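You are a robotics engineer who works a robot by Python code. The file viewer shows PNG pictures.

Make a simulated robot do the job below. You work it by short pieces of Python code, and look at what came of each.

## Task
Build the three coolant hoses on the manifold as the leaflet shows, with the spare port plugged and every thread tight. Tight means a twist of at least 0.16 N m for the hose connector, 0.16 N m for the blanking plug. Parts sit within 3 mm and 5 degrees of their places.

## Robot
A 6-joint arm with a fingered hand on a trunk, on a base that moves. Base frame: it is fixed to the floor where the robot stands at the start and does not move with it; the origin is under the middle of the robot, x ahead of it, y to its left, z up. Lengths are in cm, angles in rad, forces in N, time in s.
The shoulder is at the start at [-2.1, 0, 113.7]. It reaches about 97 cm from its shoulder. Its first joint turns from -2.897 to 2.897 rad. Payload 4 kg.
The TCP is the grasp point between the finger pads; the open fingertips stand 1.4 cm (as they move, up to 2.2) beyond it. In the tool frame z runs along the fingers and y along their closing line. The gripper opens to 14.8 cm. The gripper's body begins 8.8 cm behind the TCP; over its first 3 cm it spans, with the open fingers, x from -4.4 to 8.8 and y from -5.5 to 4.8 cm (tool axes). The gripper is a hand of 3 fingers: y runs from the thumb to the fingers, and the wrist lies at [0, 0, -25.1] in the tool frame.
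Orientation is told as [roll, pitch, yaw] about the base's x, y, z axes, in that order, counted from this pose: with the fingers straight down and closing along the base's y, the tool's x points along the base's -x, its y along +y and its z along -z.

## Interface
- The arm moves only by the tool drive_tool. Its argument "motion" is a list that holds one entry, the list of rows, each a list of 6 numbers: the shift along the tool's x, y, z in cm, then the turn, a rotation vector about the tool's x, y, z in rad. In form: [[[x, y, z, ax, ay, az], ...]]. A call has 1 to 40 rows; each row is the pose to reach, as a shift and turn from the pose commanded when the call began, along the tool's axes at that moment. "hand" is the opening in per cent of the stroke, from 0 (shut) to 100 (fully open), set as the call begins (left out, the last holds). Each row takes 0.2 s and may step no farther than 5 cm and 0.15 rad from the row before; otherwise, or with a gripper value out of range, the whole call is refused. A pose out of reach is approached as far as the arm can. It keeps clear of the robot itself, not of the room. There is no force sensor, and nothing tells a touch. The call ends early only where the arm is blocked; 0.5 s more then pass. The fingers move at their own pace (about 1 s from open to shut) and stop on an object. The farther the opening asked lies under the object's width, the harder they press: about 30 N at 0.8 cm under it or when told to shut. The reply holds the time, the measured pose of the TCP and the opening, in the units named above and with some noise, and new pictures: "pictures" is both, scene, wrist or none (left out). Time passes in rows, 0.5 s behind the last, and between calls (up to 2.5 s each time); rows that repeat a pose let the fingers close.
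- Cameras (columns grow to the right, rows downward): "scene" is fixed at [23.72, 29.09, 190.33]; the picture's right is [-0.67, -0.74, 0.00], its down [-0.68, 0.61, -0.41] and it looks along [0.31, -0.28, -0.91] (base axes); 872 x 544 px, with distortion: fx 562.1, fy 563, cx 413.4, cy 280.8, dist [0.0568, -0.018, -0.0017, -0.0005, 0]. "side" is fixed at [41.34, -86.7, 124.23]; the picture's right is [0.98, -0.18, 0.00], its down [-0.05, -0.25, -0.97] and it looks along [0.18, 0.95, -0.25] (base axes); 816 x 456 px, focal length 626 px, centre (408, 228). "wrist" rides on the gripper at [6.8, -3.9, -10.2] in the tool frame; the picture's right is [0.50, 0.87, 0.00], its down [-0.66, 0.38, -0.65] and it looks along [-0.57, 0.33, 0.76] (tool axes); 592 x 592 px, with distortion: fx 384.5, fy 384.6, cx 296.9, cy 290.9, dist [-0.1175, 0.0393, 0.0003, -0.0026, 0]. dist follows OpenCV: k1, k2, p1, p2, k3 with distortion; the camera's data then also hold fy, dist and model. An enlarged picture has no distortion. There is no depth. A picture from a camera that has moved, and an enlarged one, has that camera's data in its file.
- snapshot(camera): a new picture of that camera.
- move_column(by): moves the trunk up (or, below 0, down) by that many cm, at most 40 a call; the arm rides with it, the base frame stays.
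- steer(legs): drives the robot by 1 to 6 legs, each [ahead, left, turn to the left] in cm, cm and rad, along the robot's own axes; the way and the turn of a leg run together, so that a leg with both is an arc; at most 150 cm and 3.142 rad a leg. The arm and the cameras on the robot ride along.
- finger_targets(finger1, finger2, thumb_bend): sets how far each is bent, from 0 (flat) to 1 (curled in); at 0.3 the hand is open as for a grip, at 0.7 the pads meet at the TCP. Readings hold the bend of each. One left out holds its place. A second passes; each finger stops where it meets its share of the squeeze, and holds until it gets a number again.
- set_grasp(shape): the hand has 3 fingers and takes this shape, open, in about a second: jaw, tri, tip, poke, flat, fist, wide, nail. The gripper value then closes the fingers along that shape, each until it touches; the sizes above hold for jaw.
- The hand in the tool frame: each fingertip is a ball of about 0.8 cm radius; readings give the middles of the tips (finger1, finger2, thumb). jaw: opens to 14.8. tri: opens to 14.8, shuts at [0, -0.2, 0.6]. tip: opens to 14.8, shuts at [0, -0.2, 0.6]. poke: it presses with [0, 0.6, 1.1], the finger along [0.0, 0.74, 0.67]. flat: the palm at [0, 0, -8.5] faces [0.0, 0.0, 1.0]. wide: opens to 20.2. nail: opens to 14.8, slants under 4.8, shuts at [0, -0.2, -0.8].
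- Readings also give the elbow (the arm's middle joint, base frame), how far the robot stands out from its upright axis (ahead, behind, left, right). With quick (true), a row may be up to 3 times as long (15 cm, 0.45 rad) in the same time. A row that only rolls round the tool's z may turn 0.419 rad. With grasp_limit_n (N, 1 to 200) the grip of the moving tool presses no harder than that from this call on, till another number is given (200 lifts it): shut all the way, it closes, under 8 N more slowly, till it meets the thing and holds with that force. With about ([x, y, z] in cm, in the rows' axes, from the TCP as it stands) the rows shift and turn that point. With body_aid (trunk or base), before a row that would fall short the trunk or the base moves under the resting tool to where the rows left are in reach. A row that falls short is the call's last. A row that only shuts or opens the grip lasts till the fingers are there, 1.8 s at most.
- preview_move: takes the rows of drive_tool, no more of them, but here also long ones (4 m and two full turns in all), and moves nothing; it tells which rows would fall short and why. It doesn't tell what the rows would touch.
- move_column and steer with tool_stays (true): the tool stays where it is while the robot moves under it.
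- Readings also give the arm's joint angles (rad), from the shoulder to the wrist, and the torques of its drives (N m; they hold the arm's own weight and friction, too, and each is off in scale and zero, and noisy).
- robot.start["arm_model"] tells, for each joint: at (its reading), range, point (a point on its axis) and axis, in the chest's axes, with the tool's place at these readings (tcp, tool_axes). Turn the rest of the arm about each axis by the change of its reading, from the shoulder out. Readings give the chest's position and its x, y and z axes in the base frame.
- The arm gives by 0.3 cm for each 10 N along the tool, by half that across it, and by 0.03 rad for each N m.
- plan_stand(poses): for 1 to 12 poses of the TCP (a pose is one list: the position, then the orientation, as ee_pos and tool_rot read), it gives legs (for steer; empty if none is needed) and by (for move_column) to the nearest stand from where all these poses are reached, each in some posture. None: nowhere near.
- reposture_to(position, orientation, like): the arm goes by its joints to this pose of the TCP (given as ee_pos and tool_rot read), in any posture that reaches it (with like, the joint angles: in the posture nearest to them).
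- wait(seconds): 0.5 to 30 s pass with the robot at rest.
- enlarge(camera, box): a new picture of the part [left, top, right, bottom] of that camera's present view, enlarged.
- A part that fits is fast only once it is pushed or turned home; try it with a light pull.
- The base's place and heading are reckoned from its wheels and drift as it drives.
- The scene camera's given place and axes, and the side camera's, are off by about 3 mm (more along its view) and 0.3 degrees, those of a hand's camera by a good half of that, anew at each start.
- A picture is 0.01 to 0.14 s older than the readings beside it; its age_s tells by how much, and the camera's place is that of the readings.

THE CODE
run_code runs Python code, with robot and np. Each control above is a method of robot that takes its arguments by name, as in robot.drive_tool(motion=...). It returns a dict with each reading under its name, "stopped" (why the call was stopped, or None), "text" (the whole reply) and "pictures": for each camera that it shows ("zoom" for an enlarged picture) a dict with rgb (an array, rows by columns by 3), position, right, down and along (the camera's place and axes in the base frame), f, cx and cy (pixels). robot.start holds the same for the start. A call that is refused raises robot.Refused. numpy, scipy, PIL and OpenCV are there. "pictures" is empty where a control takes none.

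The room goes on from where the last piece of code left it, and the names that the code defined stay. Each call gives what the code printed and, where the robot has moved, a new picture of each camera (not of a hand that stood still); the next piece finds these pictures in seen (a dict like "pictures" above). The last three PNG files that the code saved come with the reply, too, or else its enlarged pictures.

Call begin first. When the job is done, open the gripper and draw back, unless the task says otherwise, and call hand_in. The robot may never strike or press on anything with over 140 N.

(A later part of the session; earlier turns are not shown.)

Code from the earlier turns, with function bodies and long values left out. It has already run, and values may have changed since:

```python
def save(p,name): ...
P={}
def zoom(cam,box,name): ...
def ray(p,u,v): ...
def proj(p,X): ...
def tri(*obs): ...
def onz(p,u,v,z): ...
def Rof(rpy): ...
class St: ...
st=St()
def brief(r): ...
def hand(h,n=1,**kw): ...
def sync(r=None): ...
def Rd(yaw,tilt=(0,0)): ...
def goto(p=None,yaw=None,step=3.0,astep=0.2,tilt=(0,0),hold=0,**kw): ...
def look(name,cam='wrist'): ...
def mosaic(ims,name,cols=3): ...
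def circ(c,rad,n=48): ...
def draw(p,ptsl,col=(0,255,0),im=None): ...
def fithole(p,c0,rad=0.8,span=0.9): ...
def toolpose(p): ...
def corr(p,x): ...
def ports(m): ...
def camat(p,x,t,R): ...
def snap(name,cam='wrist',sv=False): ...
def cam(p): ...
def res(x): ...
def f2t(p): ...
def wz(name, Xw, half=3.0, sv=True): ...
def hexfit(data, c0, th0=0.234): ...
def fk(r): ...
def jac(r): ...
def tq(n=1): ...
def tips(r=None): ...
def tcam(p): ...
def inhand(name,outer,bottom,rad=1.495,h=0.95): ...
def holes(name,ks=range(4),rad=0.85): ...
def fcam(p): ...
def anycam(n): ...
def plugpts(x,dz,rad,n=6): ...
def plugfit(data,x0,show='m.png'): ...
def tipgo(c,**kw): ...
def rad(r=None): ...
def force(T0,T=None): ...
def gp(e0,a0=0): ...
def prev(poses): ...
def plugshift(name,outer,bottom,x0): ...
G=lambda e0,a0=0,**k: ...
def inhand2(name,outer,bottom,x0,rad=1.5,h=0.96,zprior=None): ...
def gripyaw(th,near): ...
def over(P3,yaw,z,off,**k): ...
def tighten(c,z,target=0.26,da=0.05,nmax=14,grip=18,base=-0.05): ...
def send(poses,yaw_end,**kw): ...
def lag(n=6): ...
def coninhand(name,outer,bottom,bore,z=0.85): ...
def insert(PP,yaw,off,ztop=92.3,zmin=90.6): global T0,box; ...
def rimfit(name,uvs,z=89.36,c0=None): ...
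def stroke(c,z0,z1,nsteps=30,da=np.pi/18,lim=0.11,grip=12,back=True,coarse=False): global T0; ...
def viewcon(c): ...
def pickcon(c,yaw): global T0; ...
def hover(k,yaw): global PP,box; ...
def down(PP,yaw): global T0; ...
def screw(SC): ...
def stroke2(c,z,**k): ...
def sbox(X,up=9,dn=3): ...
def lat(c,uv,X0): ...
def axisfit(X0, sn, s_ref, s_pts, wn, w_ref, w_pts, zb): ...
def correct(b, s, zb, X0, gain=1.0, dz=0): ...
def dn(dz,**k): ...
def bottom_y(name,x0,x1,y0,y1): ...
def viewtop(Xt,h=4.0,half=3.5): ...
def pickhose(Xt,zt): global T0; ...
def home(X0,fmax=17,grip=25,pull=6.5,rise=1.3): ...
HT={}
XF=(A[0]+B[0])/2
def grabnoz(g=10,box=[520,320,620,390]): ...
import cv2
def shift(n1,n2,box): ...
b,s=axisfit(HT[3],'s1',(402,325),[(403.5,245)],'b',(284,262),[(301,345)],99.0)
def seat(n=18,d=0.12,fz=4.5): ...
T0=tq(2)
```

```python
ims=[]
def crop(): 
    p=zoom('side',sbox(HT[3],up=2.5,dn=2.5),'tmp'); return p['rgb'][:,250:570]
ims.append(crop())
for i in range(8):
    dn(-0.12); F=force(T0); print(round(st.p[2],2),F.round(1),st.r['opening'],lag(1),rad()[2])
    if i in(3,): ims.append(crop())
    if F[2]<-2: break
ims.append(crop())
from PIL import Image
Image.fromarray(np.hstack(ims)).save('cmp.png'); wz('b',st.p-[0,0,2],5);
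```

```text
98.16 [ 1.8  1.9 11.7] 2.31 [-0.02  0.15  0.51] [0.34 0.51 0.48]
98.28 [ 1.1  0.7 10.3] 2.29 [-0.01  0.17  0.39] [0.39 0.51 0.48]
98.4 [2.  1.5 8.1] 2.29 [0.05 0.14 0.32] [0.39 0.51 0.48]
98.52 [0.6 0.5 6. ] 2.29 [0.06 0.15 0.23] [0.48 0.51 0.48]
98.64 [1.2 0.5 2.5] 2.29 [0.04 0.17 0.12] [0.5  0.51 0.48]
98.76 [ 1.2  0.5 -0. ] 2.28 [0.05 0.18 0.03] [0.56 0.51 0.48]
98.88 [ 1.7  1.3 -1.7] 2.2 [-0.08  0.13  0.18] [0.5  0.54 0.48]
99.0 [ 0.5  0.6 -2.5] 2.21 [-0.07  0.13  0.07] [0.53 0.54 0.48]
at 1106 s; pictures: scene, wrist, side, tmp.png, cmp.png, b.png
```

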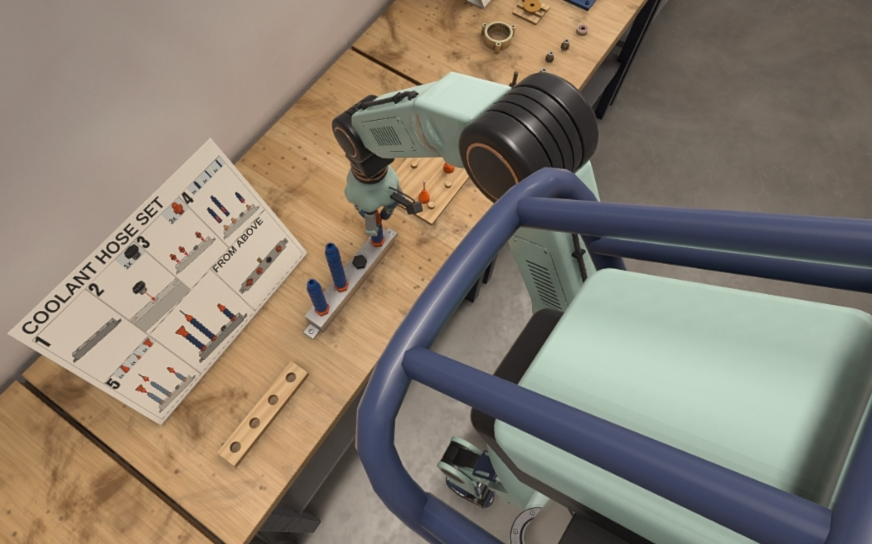

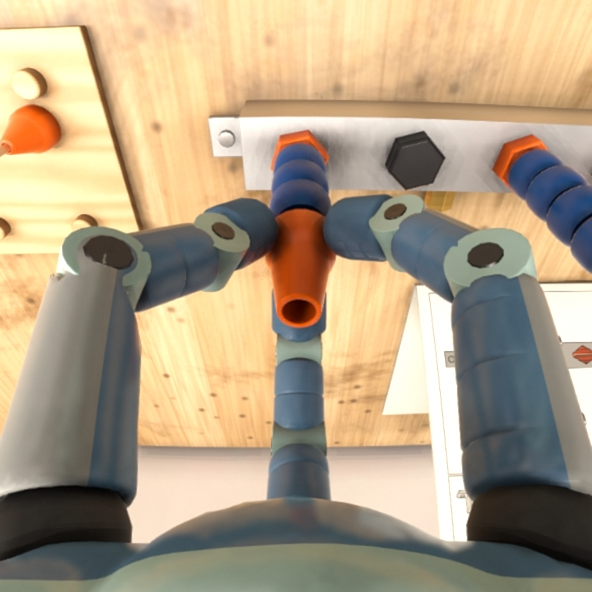

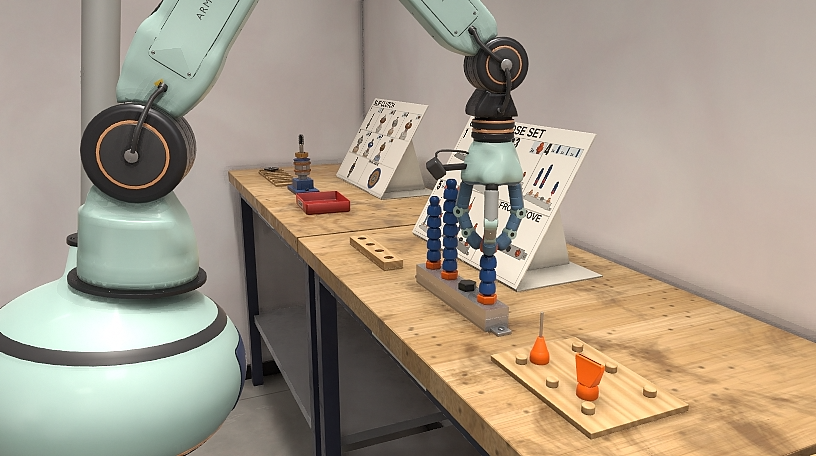

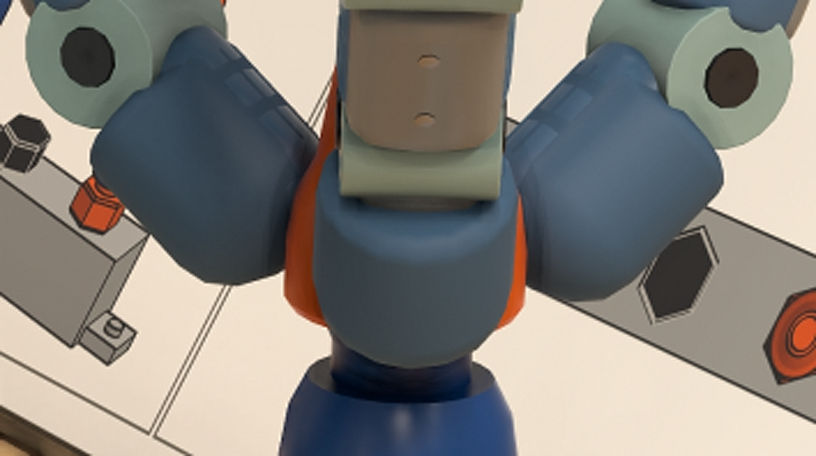

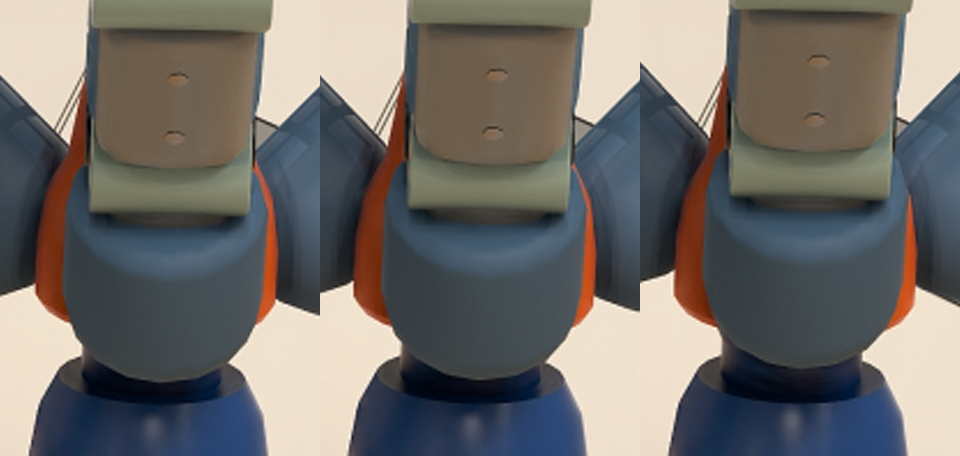

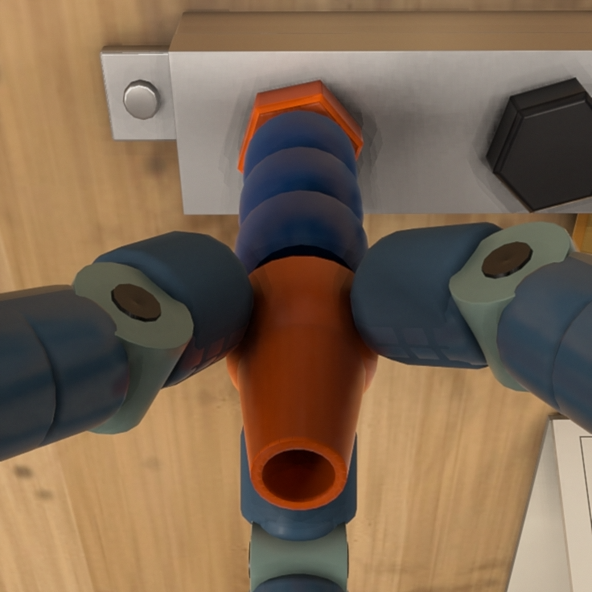

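```python
dn(0.25); hand(0,grasp_limit_n=28,n=3); print(force(T0).round(1),rad())
dn(0.6,step=0.15); ims=[crop()]; print(force(T0).round(1))
for i in range(10):
    dn(0.12); F=force(T0); l=lag(1); print(round(st.p[2],2),F.round(1),st.r['opening'],l,round(st.p[2]+l[2],2),rad()[2])
    if i==4: ims.append(crop())
    if F[2]>24 or np.hypot(F[0],F[1])>7: break
ims.append(crop()); Image.fromarray(np.hstack(ims)).save('cmp.png'); wz('b',st.p-[0,0,2],5);
```

```text
[1.8 2.  0.7] (array([1.78, 1.72, 1.64]), np.float64(1.715), array([0.38, 0.44, 0.56]))
[ 0.8  1.  11.8]
98.03 [-0.5  1.7 13.5] 2.26 [0.1  0.11 0.46] 98.49 [0.38 0.45 0.4 ]
97.91 [-0.1  1.2 13.9] 2.26 [ 0.14 -0.1   0.71] 98.62 [0.45 0.45 0.4 ]
97.79 [-0.9  2.  12.2] 2.27 [0.19 0.12 0.57] 98.36 [0.38 0.43 0.4 ]
97.67 [ 0.3  0.8 11. ] 2.27 [0.13 0.09 0.42] 98.09 [0.38 0.43 0.4 ]
97.55 [ 2.3  0.2 14. ] 2.27 [0.08 0.11 0.51] 98.06 [0.38 0.49 0.4 ]
97.43 [ 2.8  0.1 16.6] 2.27 [-0.04  0.1   0.76] 98.19 [0.38 0.49 0.4 ]
97.31 [ 1.7 -0.8 18.3] 2.28 [-0.03  0.12  0.85] 98.16 [0.38 0.49 0.4 ]
97.19 [ 0.3  0.1 21.5] 2.3 [0.06 0.1  0.89] 98.08 [0.38 0.4  0.4 ]
97.07 [ 1.1 -0.6 23.4] 2.3 [0.04 0.12 0.99] 98.06 [0.39 0.4  0.4 ]
96.95 [ 1.  -1.  26.1] 2.33 [0.05 0.08 1.04] 97.99 [0.39 0.4  0.4 ]
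at 1115 s; pictures: scene, wrist, side, tmp.png, cmp.png, b.png
```

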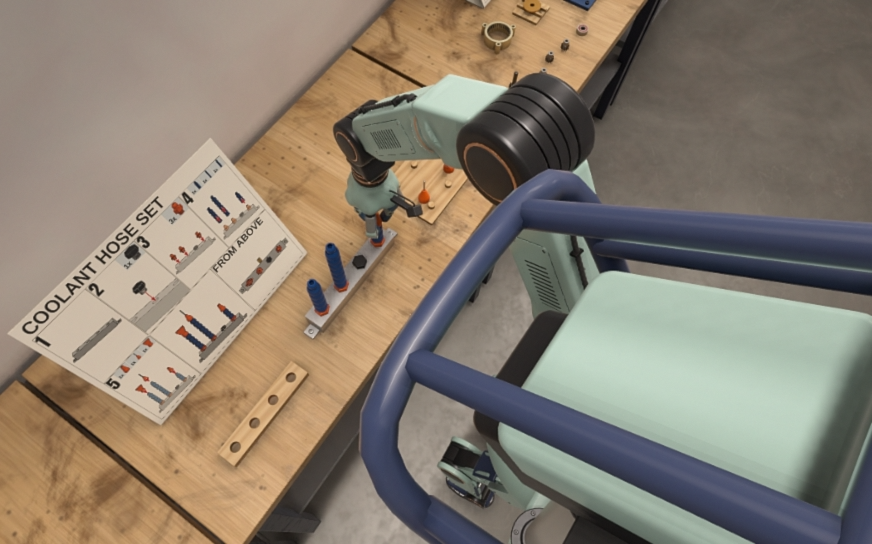

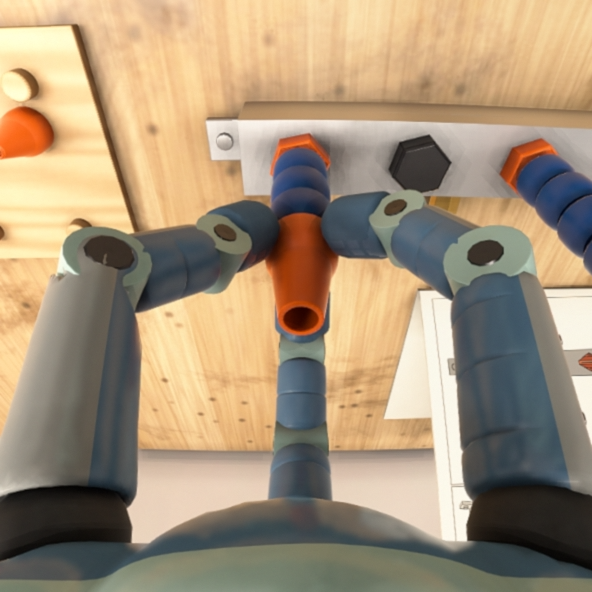

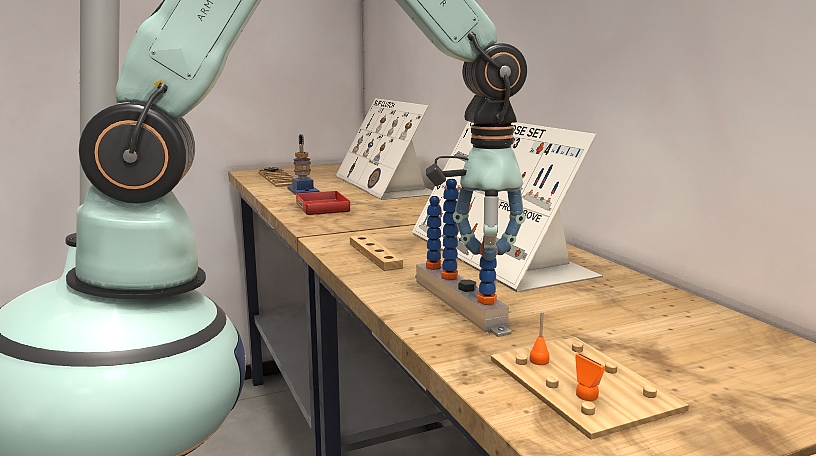

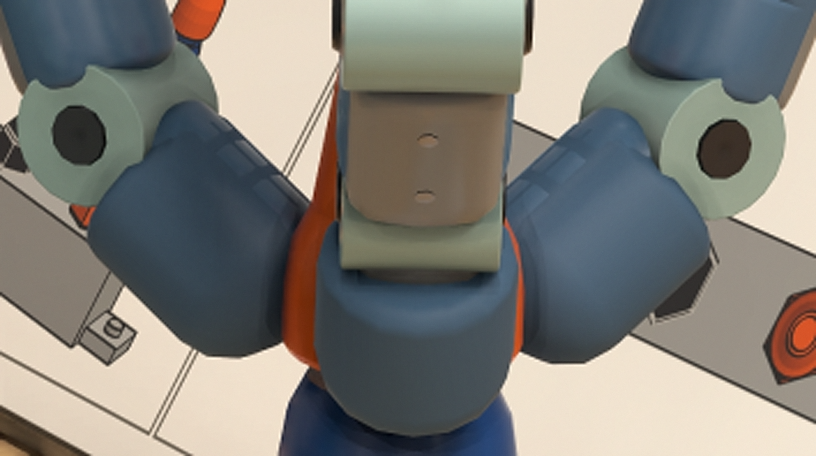

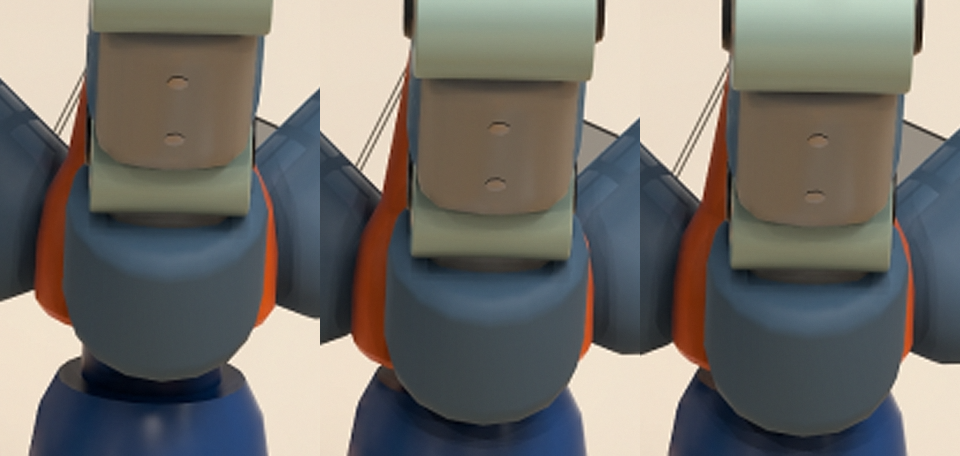

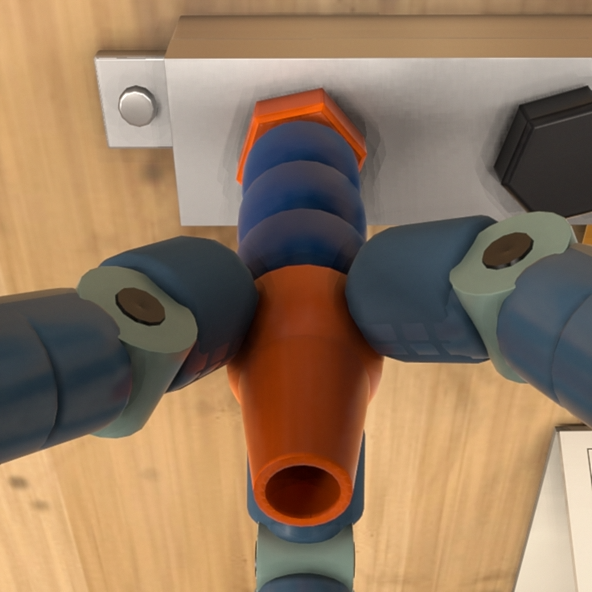

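```python
dn(-0.8,step=0.2); print(force(T0).round(1))
for i in range(9):
    dn(-0.12); F=force(T0); l=lag(1); print(round(st.p[2],2),F.round(1),st.r['opening'],l,rad()[2])
    if F[2]<-6: break
ims=[ims[-1],crop()]
dn(0.3,hold=1); print(force(T0).round(1))
hand(0,grasp_limit_n=5,n=2); hand(26,n=2); print(rad()); dn(-6,step=0.8); ims.append(crop())
Image.fromarray(np.hstack(ims)).save('cmp.png')
P['s6']=zoom('side',sbox(HT[3],up=5,dn=9),'s6'); wz('b',HT[3],5);
```

```text
[1.8 2.3 8. ]
97.87 [2.1 2.8 7.8] 2.32 [0.11 0.   0.22] [0.39 0.4  0.45]
97.99 [ 1.7 -0.2  4.8] 2.29 [0.1  0.03 0.14] [0.39 0.47 0.45]
98.11 [1.8 1.4 2.7] 2.3 [ 0.07 -0.01  0.22] [0.39 0.47 0.45]
98.23 [ 1.5  0.6 -0. ] 2.24 [0.08 0.   0.13] [0.39 0.47 0.45]
98.35 [ 1.6  2.  -1.6] 2.24 [-0.08  0.13 -0.12] [0.51 0.47 0.45]
98.47 [ 3.2  1.3 -4.4] 2.2 [-0.1   0.14 -0.22] [0.51 0.47 0.45]
98.59 [ 1.1  0.6 -7.5] 2.2 [-0.07  0.15 -0.31] [0.51 0.47 0.45]
[ 3.2  0.4 -5. ]
(array([2.71, 2.78, 2.71]), np.float64(2.734), array([0.52, 0.61, 0.49]))
at 1123 s; pictures: scene, wrist, side, cmp.png, s6.png, b.png
```

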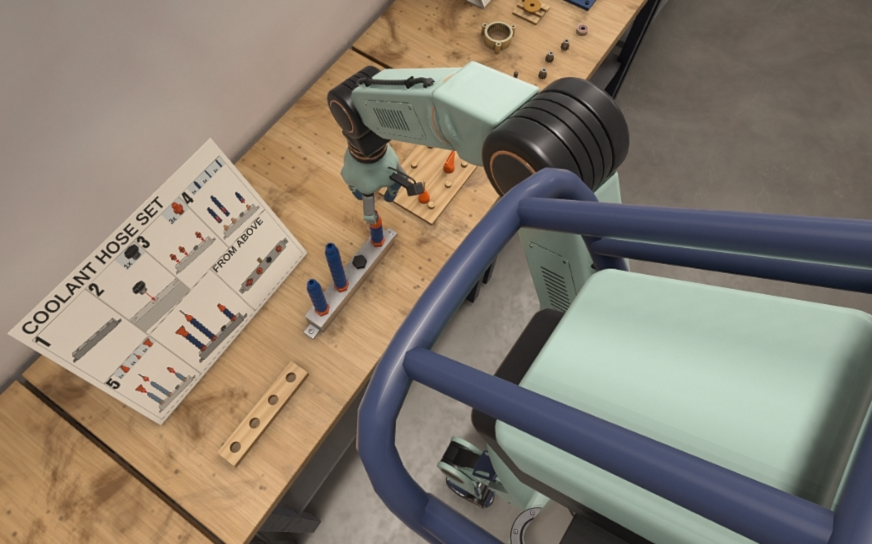

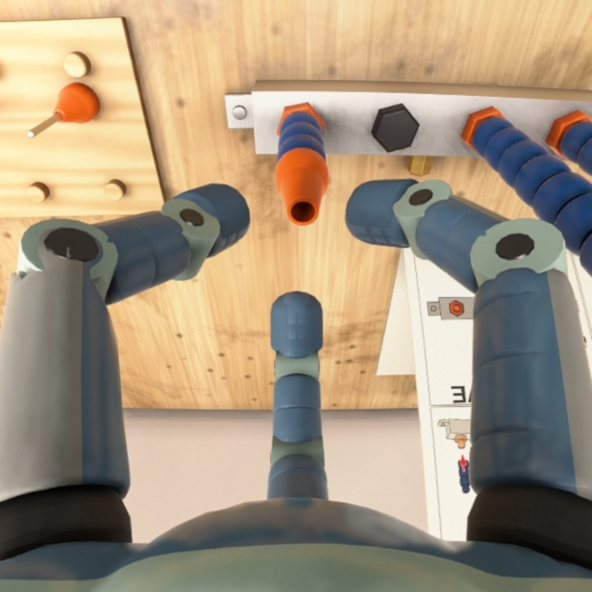

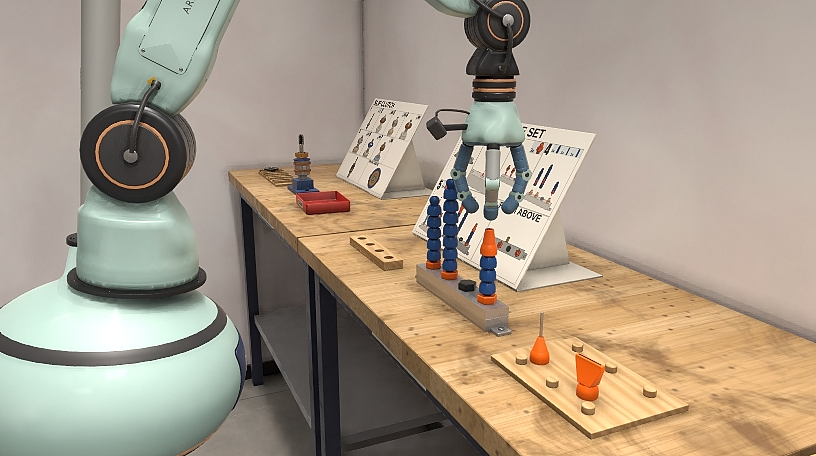

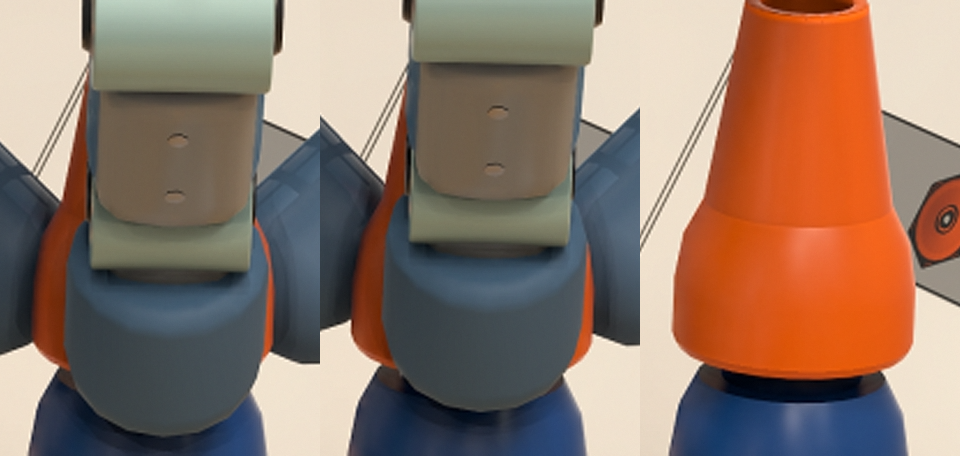

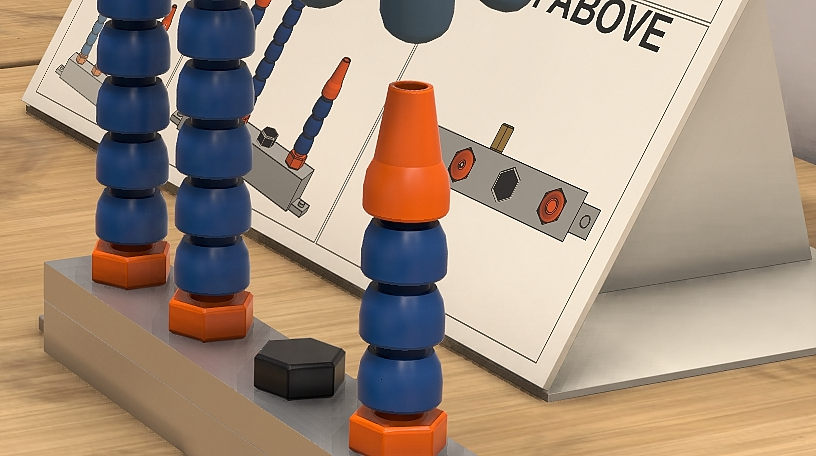

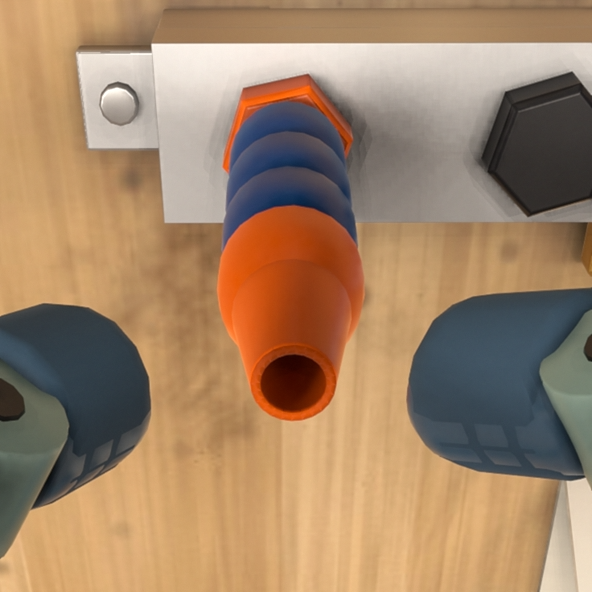

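```python
goto([st.p[0],st.p[1],106],step=2); goto([XF[0],XF[1],106],step=3)
hand(32); goto([XF[0],XF[1],96],step=2,yaw=-0.68,hold=2); print(rad()); wz('f0',XF-[0,0,1.5],4.5); l0=lag(2)
goto(yaw=-3.822,astep=0.3,hold=2); wz('f1',XF-[0,0,1.5],4.5); print(l0,lag(3),st.r['stopped'],np.round(st.r['joint angles'],2) if 'joint angles' in st.r else st.r.keys())
```

```text
(array([3.24, 3.15, 3.15]), np.float64(3.179), array([0.47, 0.6 , 0.53]))
[-0.05  0.09  0.15] [-0.06  0.11 -0.01] None [0.68 0.59 0.   1.59 0.1  0.88 1.76]
at 1131 s; pictures: scene, wrist, side, f0.png, f1.png
```

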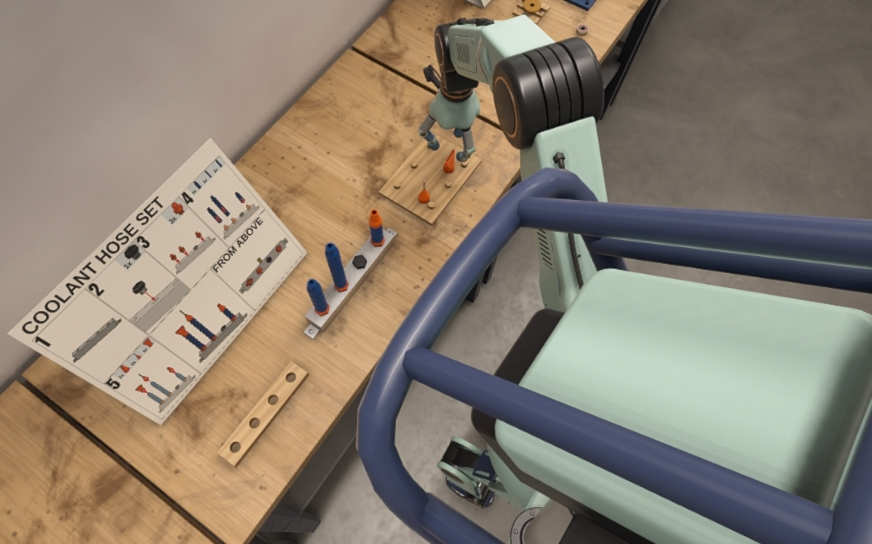

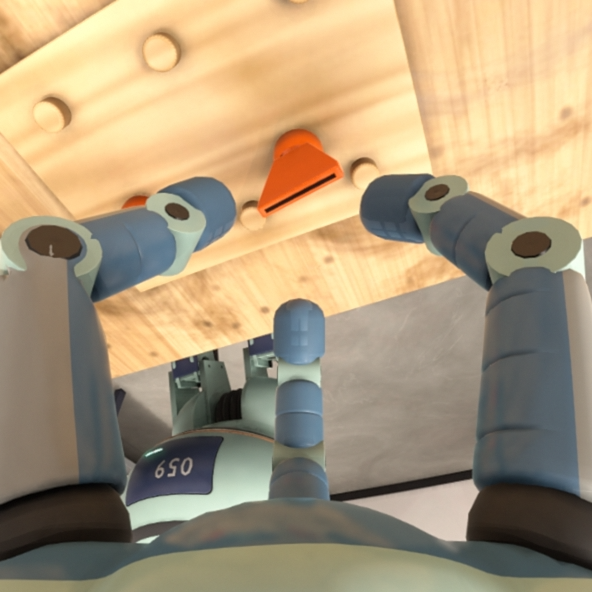

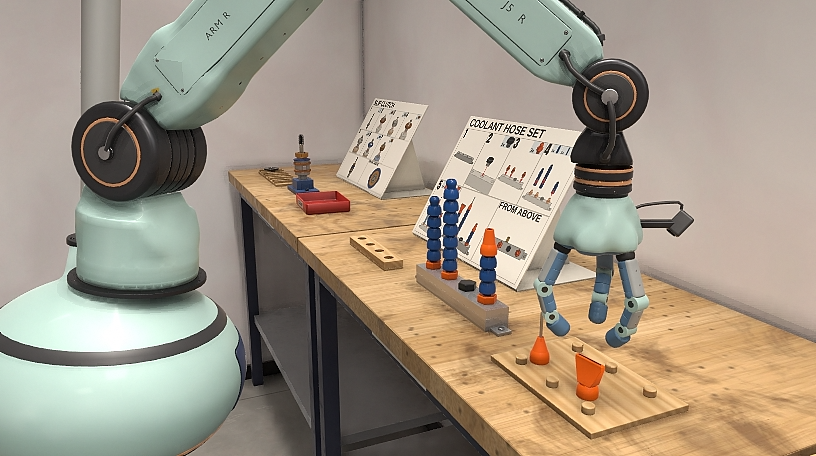

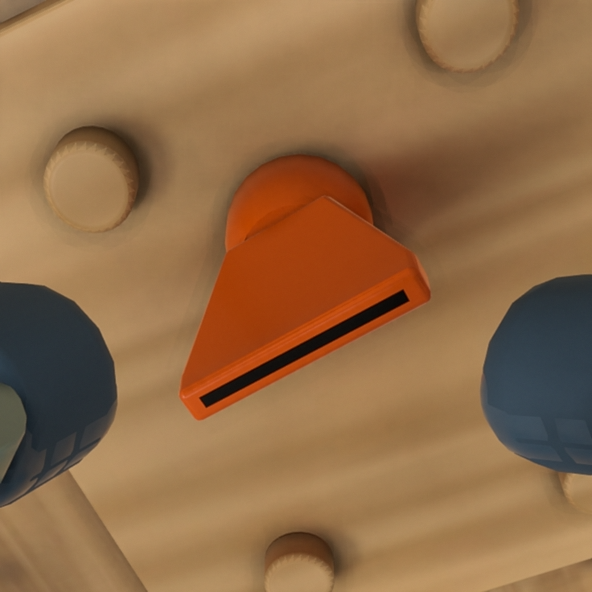

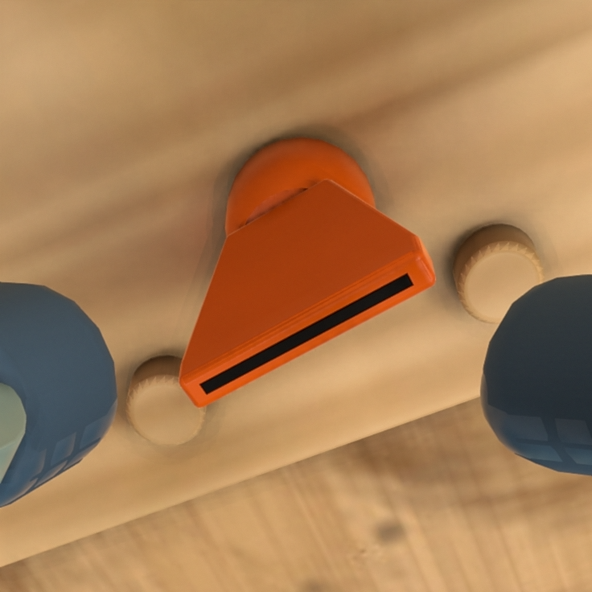

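```python
A=tri((cam('f0'),406,295),(cam('f1'),203,390)); B=tri((cam('f0'),202,403),(cam('f1'),410,279)); print(A,B)
XF=(A[0]+B[0])/2; print(XF,np.degrees(np.arctan2(*(A[0]-B[0])[[1,0]])))
goto([XF[0],XF[1],93.5],step=1.0); T0=tq(2)
goto([XF[0],XF[1],91.0],step=0.5); print(force(T0).round(1))
goto([XF[0],XF[1],88.7],step=0.5,hold=1); print(force(T0).round(1),rad()); T0=tq(2)
for i in range(9):
    dn(0.1); F=force(T0); print(round(st.p[2],2),F.round(1),lag(1))
    if F[2]>2.0 or np.hypot(F[0],F[1])>3: break
P['s2']=zoom('side',[540,335,640,415],'s2'); wz('b',st.p+[0,0,1],5);
```

```text
(array([ 73.1 , -24.38,  91.26]), [0.08, 0.08]) (array([ 74.34, -27.57,  91.25]), [0.08, 0.08])
[ 73.72  -25.975  91.255] 111.24183746188739
[0.  0.1 0.7]
[ 0.1 -0.2 -0.7] (array([3.24, 3.15, 3.15]), np.float64(3.179), array([0.47, 0.6 , 0.53]))
88.6 [-0.2  0.1  0.7] [-0.07  0.19  0.11]
88.5 [-0.2 -0.1  0.3] [-0.05  0.11  0.12]
88.4 [-0.1  0.1  0.2] [0.2  0.12 0.01]
88.3 [-0.  -0.   0.3] [0.01 0.01 0.1 ]
88.2 [-0.5  0.3  2.7] [-0.04  0.11  0.03]
at 1139 s; pictures: scene, wrist, side, s2.png, b.png
```

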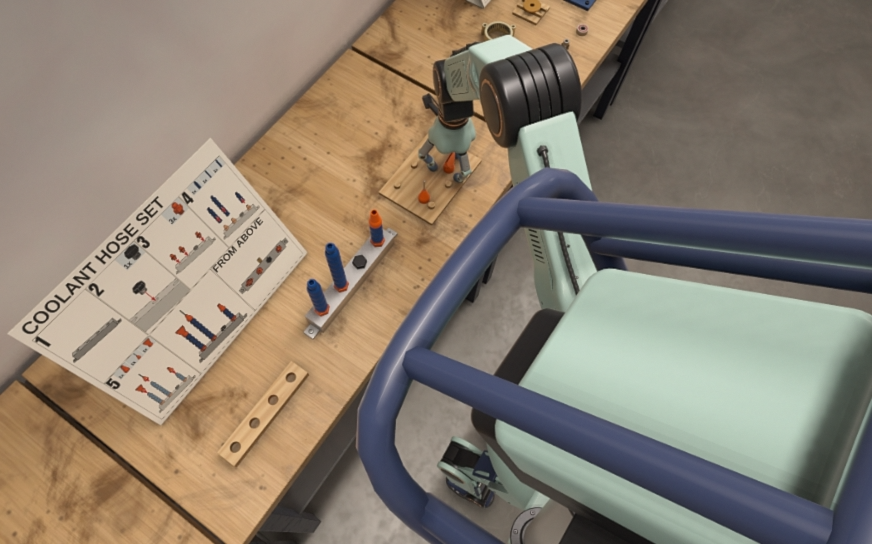

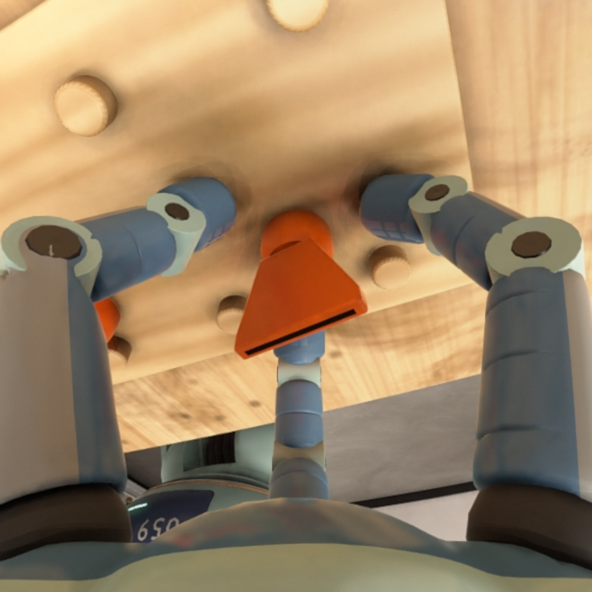

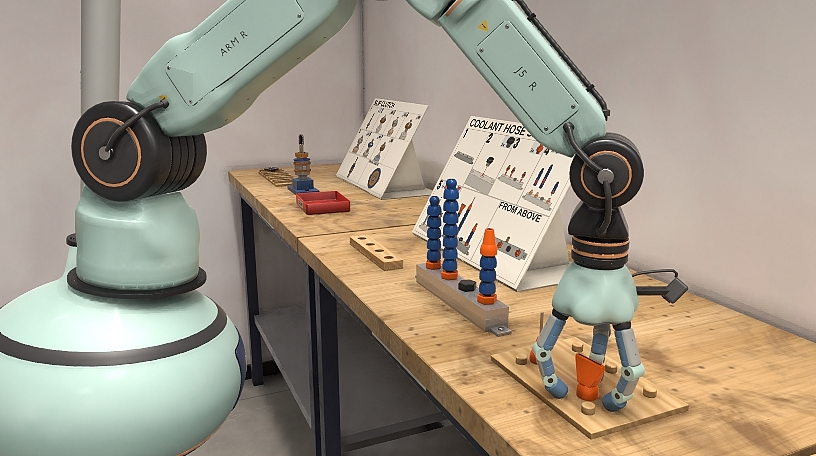

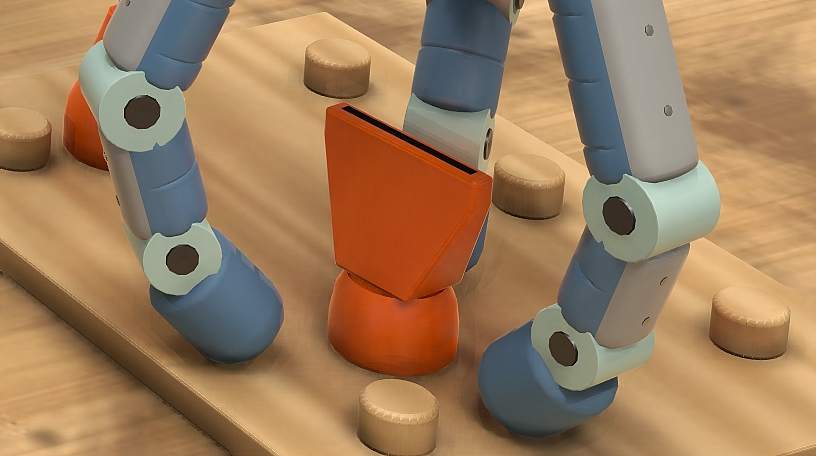

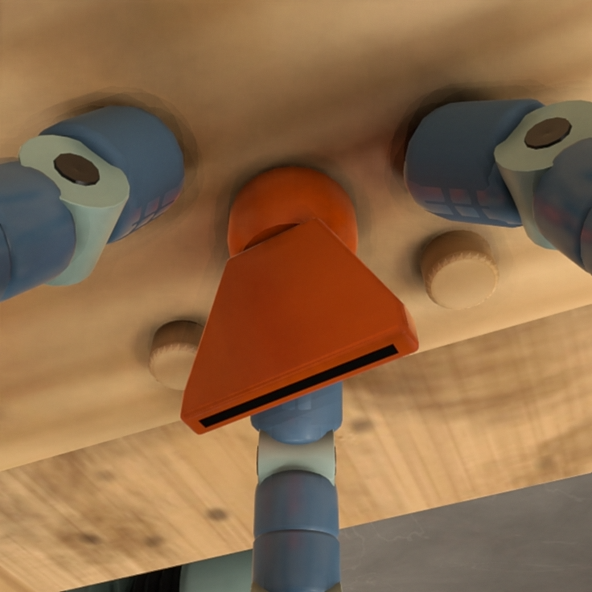

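```python
P['fup']=P['b']
dn(-0.12,hold=1); hand(22,n=2,grasp_limit_n=3); wz('fup',st.p+[0,0,1],5,sv=False)
hand(0,grasp_limit_n=3); hand(0,n=4); print(st.r['opening'],rad(),force(T0).round(1))
hand(0,grasp_limit_n=10,n=3); print(st.r['opening'],rad(),force(T0).round(1))
dn(-0.5,step=0.15); wz('a',st.p+[0,0,1],5); print(st.r['opening'],rad(),force(T0).round(1))
st.r=robot.wait(seconds=10); wz('b',st.p+[0,0,1],5); print(st.r['opening'],rad(),force(T0).round(1))
P['s2']=zoom('side',[540,335,640,415],'s2')
```

```text
2.41 (array([1.92, 1.96, 1.96]), np.float64(1.947), array([0.54, 0.61, 0.55])) [ 0.2  0.1 -0.3]
2.36 (array([1.84, 1.75, 1.96]), np.float64(1.849), array([0.55, 0.44, 0.55])) [ 0.1  0.  -0.1]
2.4 (array([1.84, 1.75, 1.8 ]), np.float64(1.795), array([0.55, 0.44, 0.45])) [ 0.2 -0.1  0.3]
2.33 (array([1.84, 1.75, 1.96]), np.float64(1.848), array([0.55, 0.44, 0.47])) [ 0.1  0.1 -0.1]
at 1155 s; pictures: scene, wrist, side, a.png, b.png, s2.png
```

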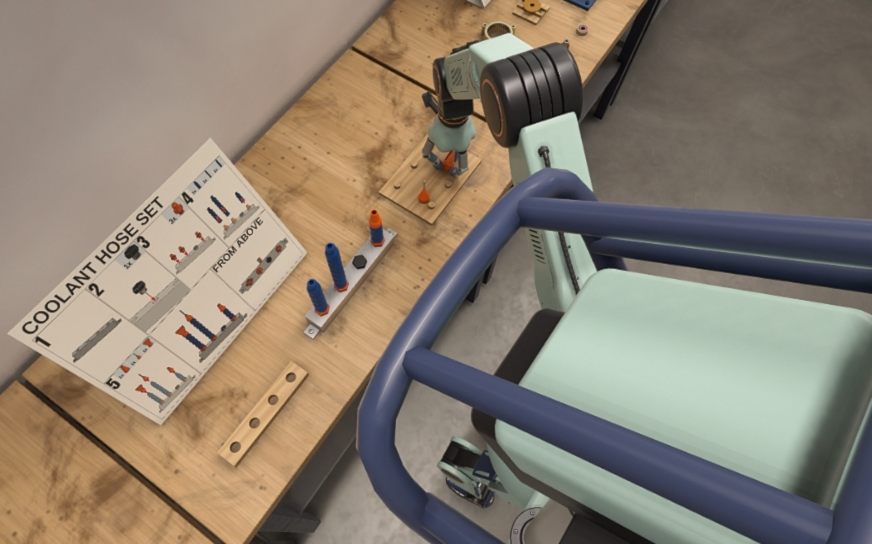

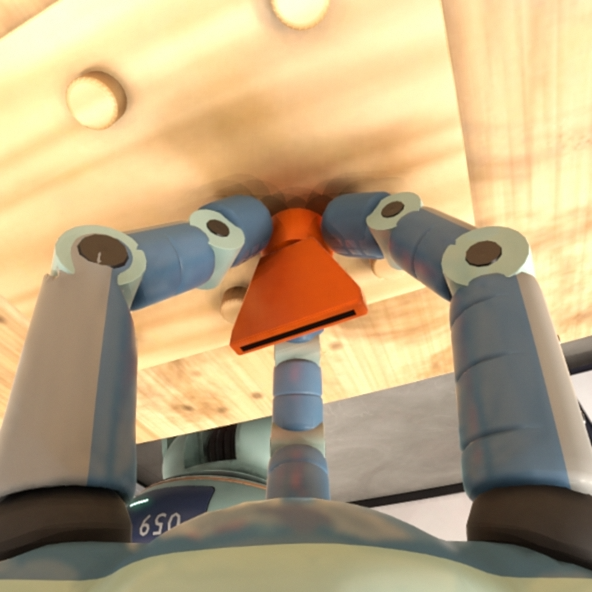

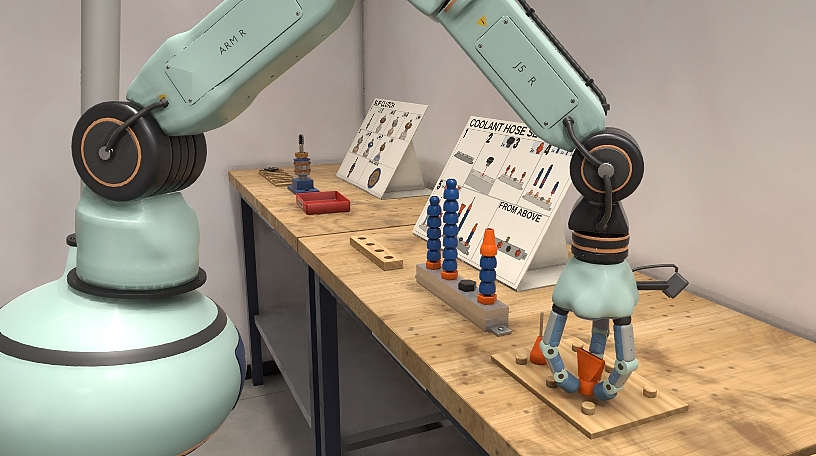

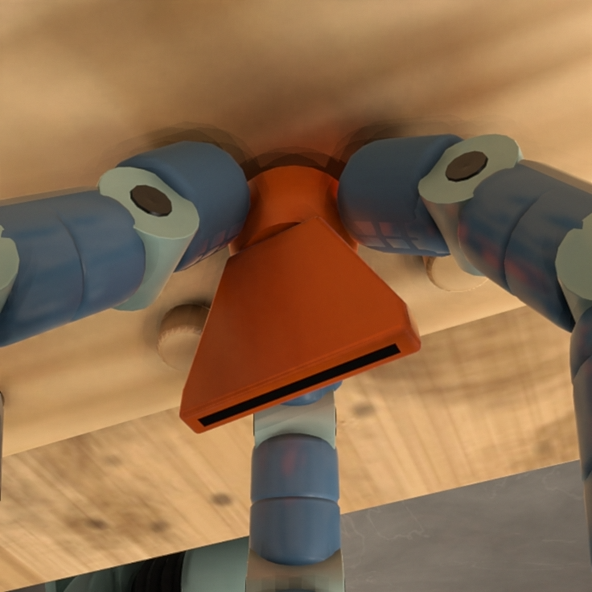

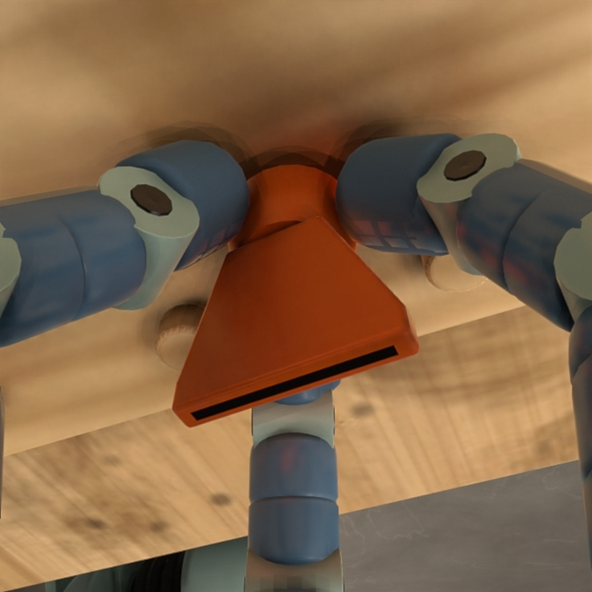

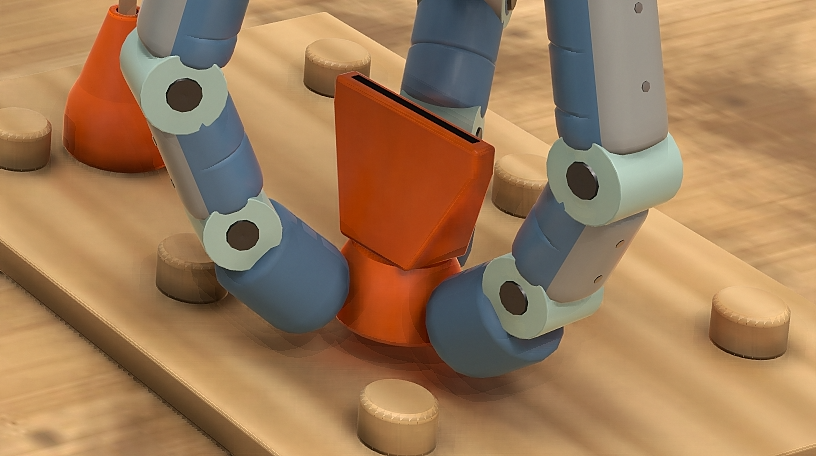

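```python
def slit(name,z):
    im=P[name]['rgb'].astype(int); R,G,B=im[...,0],im[...,1],im[...,2]
    org=((R>1.8*G)&(R>70)&(R>2.5*B)).astype(np.uint8)
    dark=((R<55)&(G<45)&(B<45)).astype(np.uint8)
    n,lab,stt,cen=cv2.connectedComponentsWithStats(dark); best=None
    for i in range(1,n):
        if stt[i,4]<150: continue
        m=(lab==i).astype(np.uint8); ring=cv2.dilate(m,np.ones((7,7),np.uint8))-cv2.dilate(m,np.ones((3,3),np.uint8))
        fr=org[ring>0].mean()
        if fr>0.6 and (best is None or stt[i,4]>stt[best,4]): best=i
    v,u=np.nonzero(lab==best); c=cam(name)
    Q=[]
    for a,b_ in zip(u[::3],v[::3]):
        o,d=ray(c,a,b_); Q.append(o+d*(z-o[2])/d[2])
    Q=np.array(Q); m=Q.mean(0); U,S,Vt=np.linalg.svd(Q[:,:2]-m[:2],full_matrices=False); t=(Q[:,:2]-m[:2])@Vt[0]
    cen_=m[:2]+Vt[0]*(t.max()+t.min())/2
    return round(np.degrees(np.arctan2(Vt[0,1],Vt[0,0]))%180,1),cen_.round(2),round(t.max()-t.min(),2)
print('upright',slit('fup',91.4),P['fup']['cp']); print(slit('a',91.9),slit('b',91.9))
for k in range(3):
    st.r=robot.wait(seconds=6); wz('c',st.p+[0,0,1],5); print(slit('c',91.9),rad()[0])
```

```text
upright (np.float64(110.6), array([ 73.69, -25.94]), np.float64(3.38)) [ 73.72  -25.975  88.32 ]
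(np.float64(110.0), array([ 73.68, -25.94]), np.float64(3.42)) (np.float64(106.6), array([ 73.74, -25.89]), np.float64(3.41))
(np.float64(106.6), array([ 73.73, -25.91]), np.float64(3.4)) [1.84 1.75 1.79]
(np.float64(104.8), array([ 73.63, -25.91]), np.float64(3.4)) [1.78 1.85 1.79]
(np.float64(106.0), array([ 73.64, -25.94]), np.float64(3.4)) [1.85 1.85 1.79]
at 1173 s; pictures: scene, wrist, side, c.png
```

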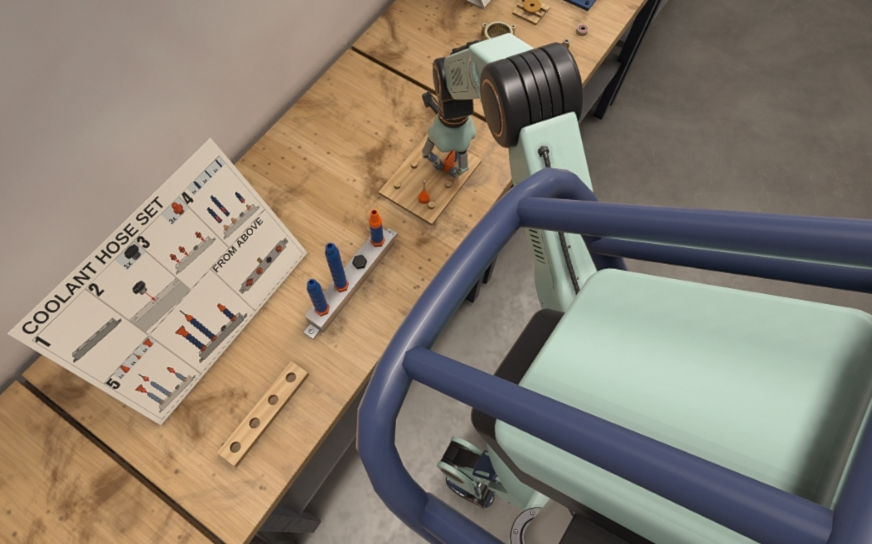

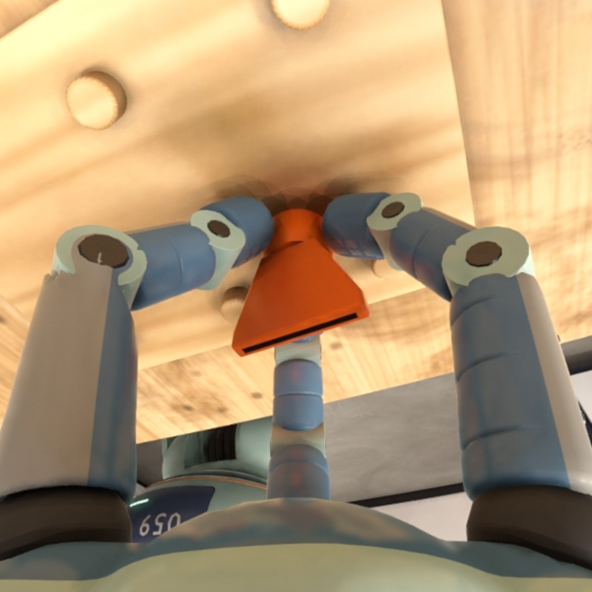

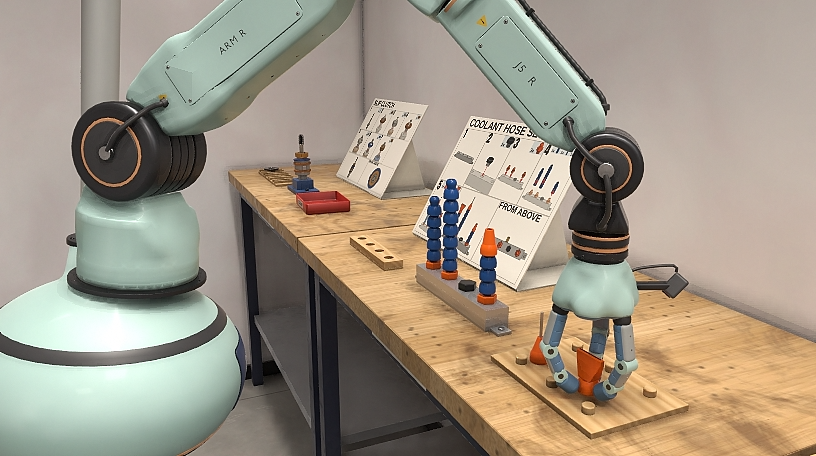

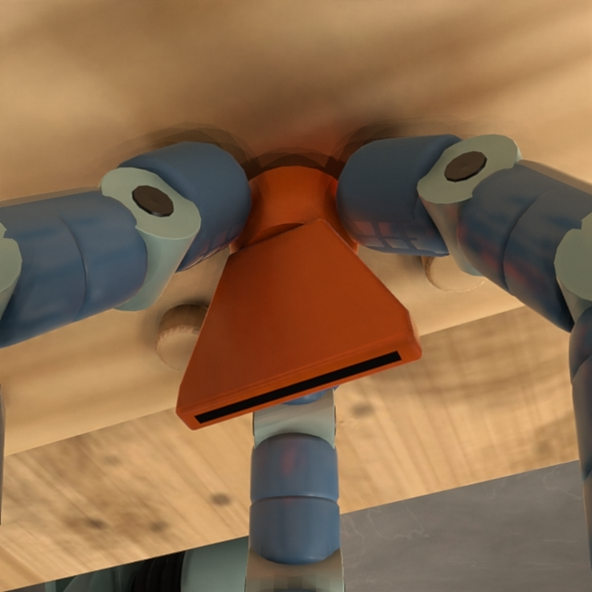

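```python
dn(-7,step=0.8); goto([st.p[0],st.p[1],111],yaw=-0.726,step=1.2,astep=0.13); print(rad(),st.r['stopped'])
goto([HT[0][0],HT[0][1],111],step=1.4); print(rad(),st.r['stopped']); goto([HT[0][0],HT[0][1],104.7],step=0.8,hold=3); print(rad(),lag(2))
P['s1']=zoom('side',sbox(HT[0],up=7,dn=3.5),'s1'); wz('b',st.p-[0,0,1.5],6); print(slit('b',st.p[2]+3.08))
```

```text
(array([1.85, 1.85, 1.79]), np.float64(1.832), array([0.6 , 0.44, 0.5 ])) None
(array([1.85, 1.84, 1.73]), np.float64(1.809), array([0.6 , 0.45, 0.53])) None
(array([1.85, 1.84, 1.73]), np.float64(1.809), array([0.6 , 0.45, 0.53])) [-0.1   0.02 -0.02]
(np.float64(102.2), array([65.15, 15.72]), np.float64(3.4))
at 1190 s; pictures: scene, wrist, side, s1.png, b.png
```

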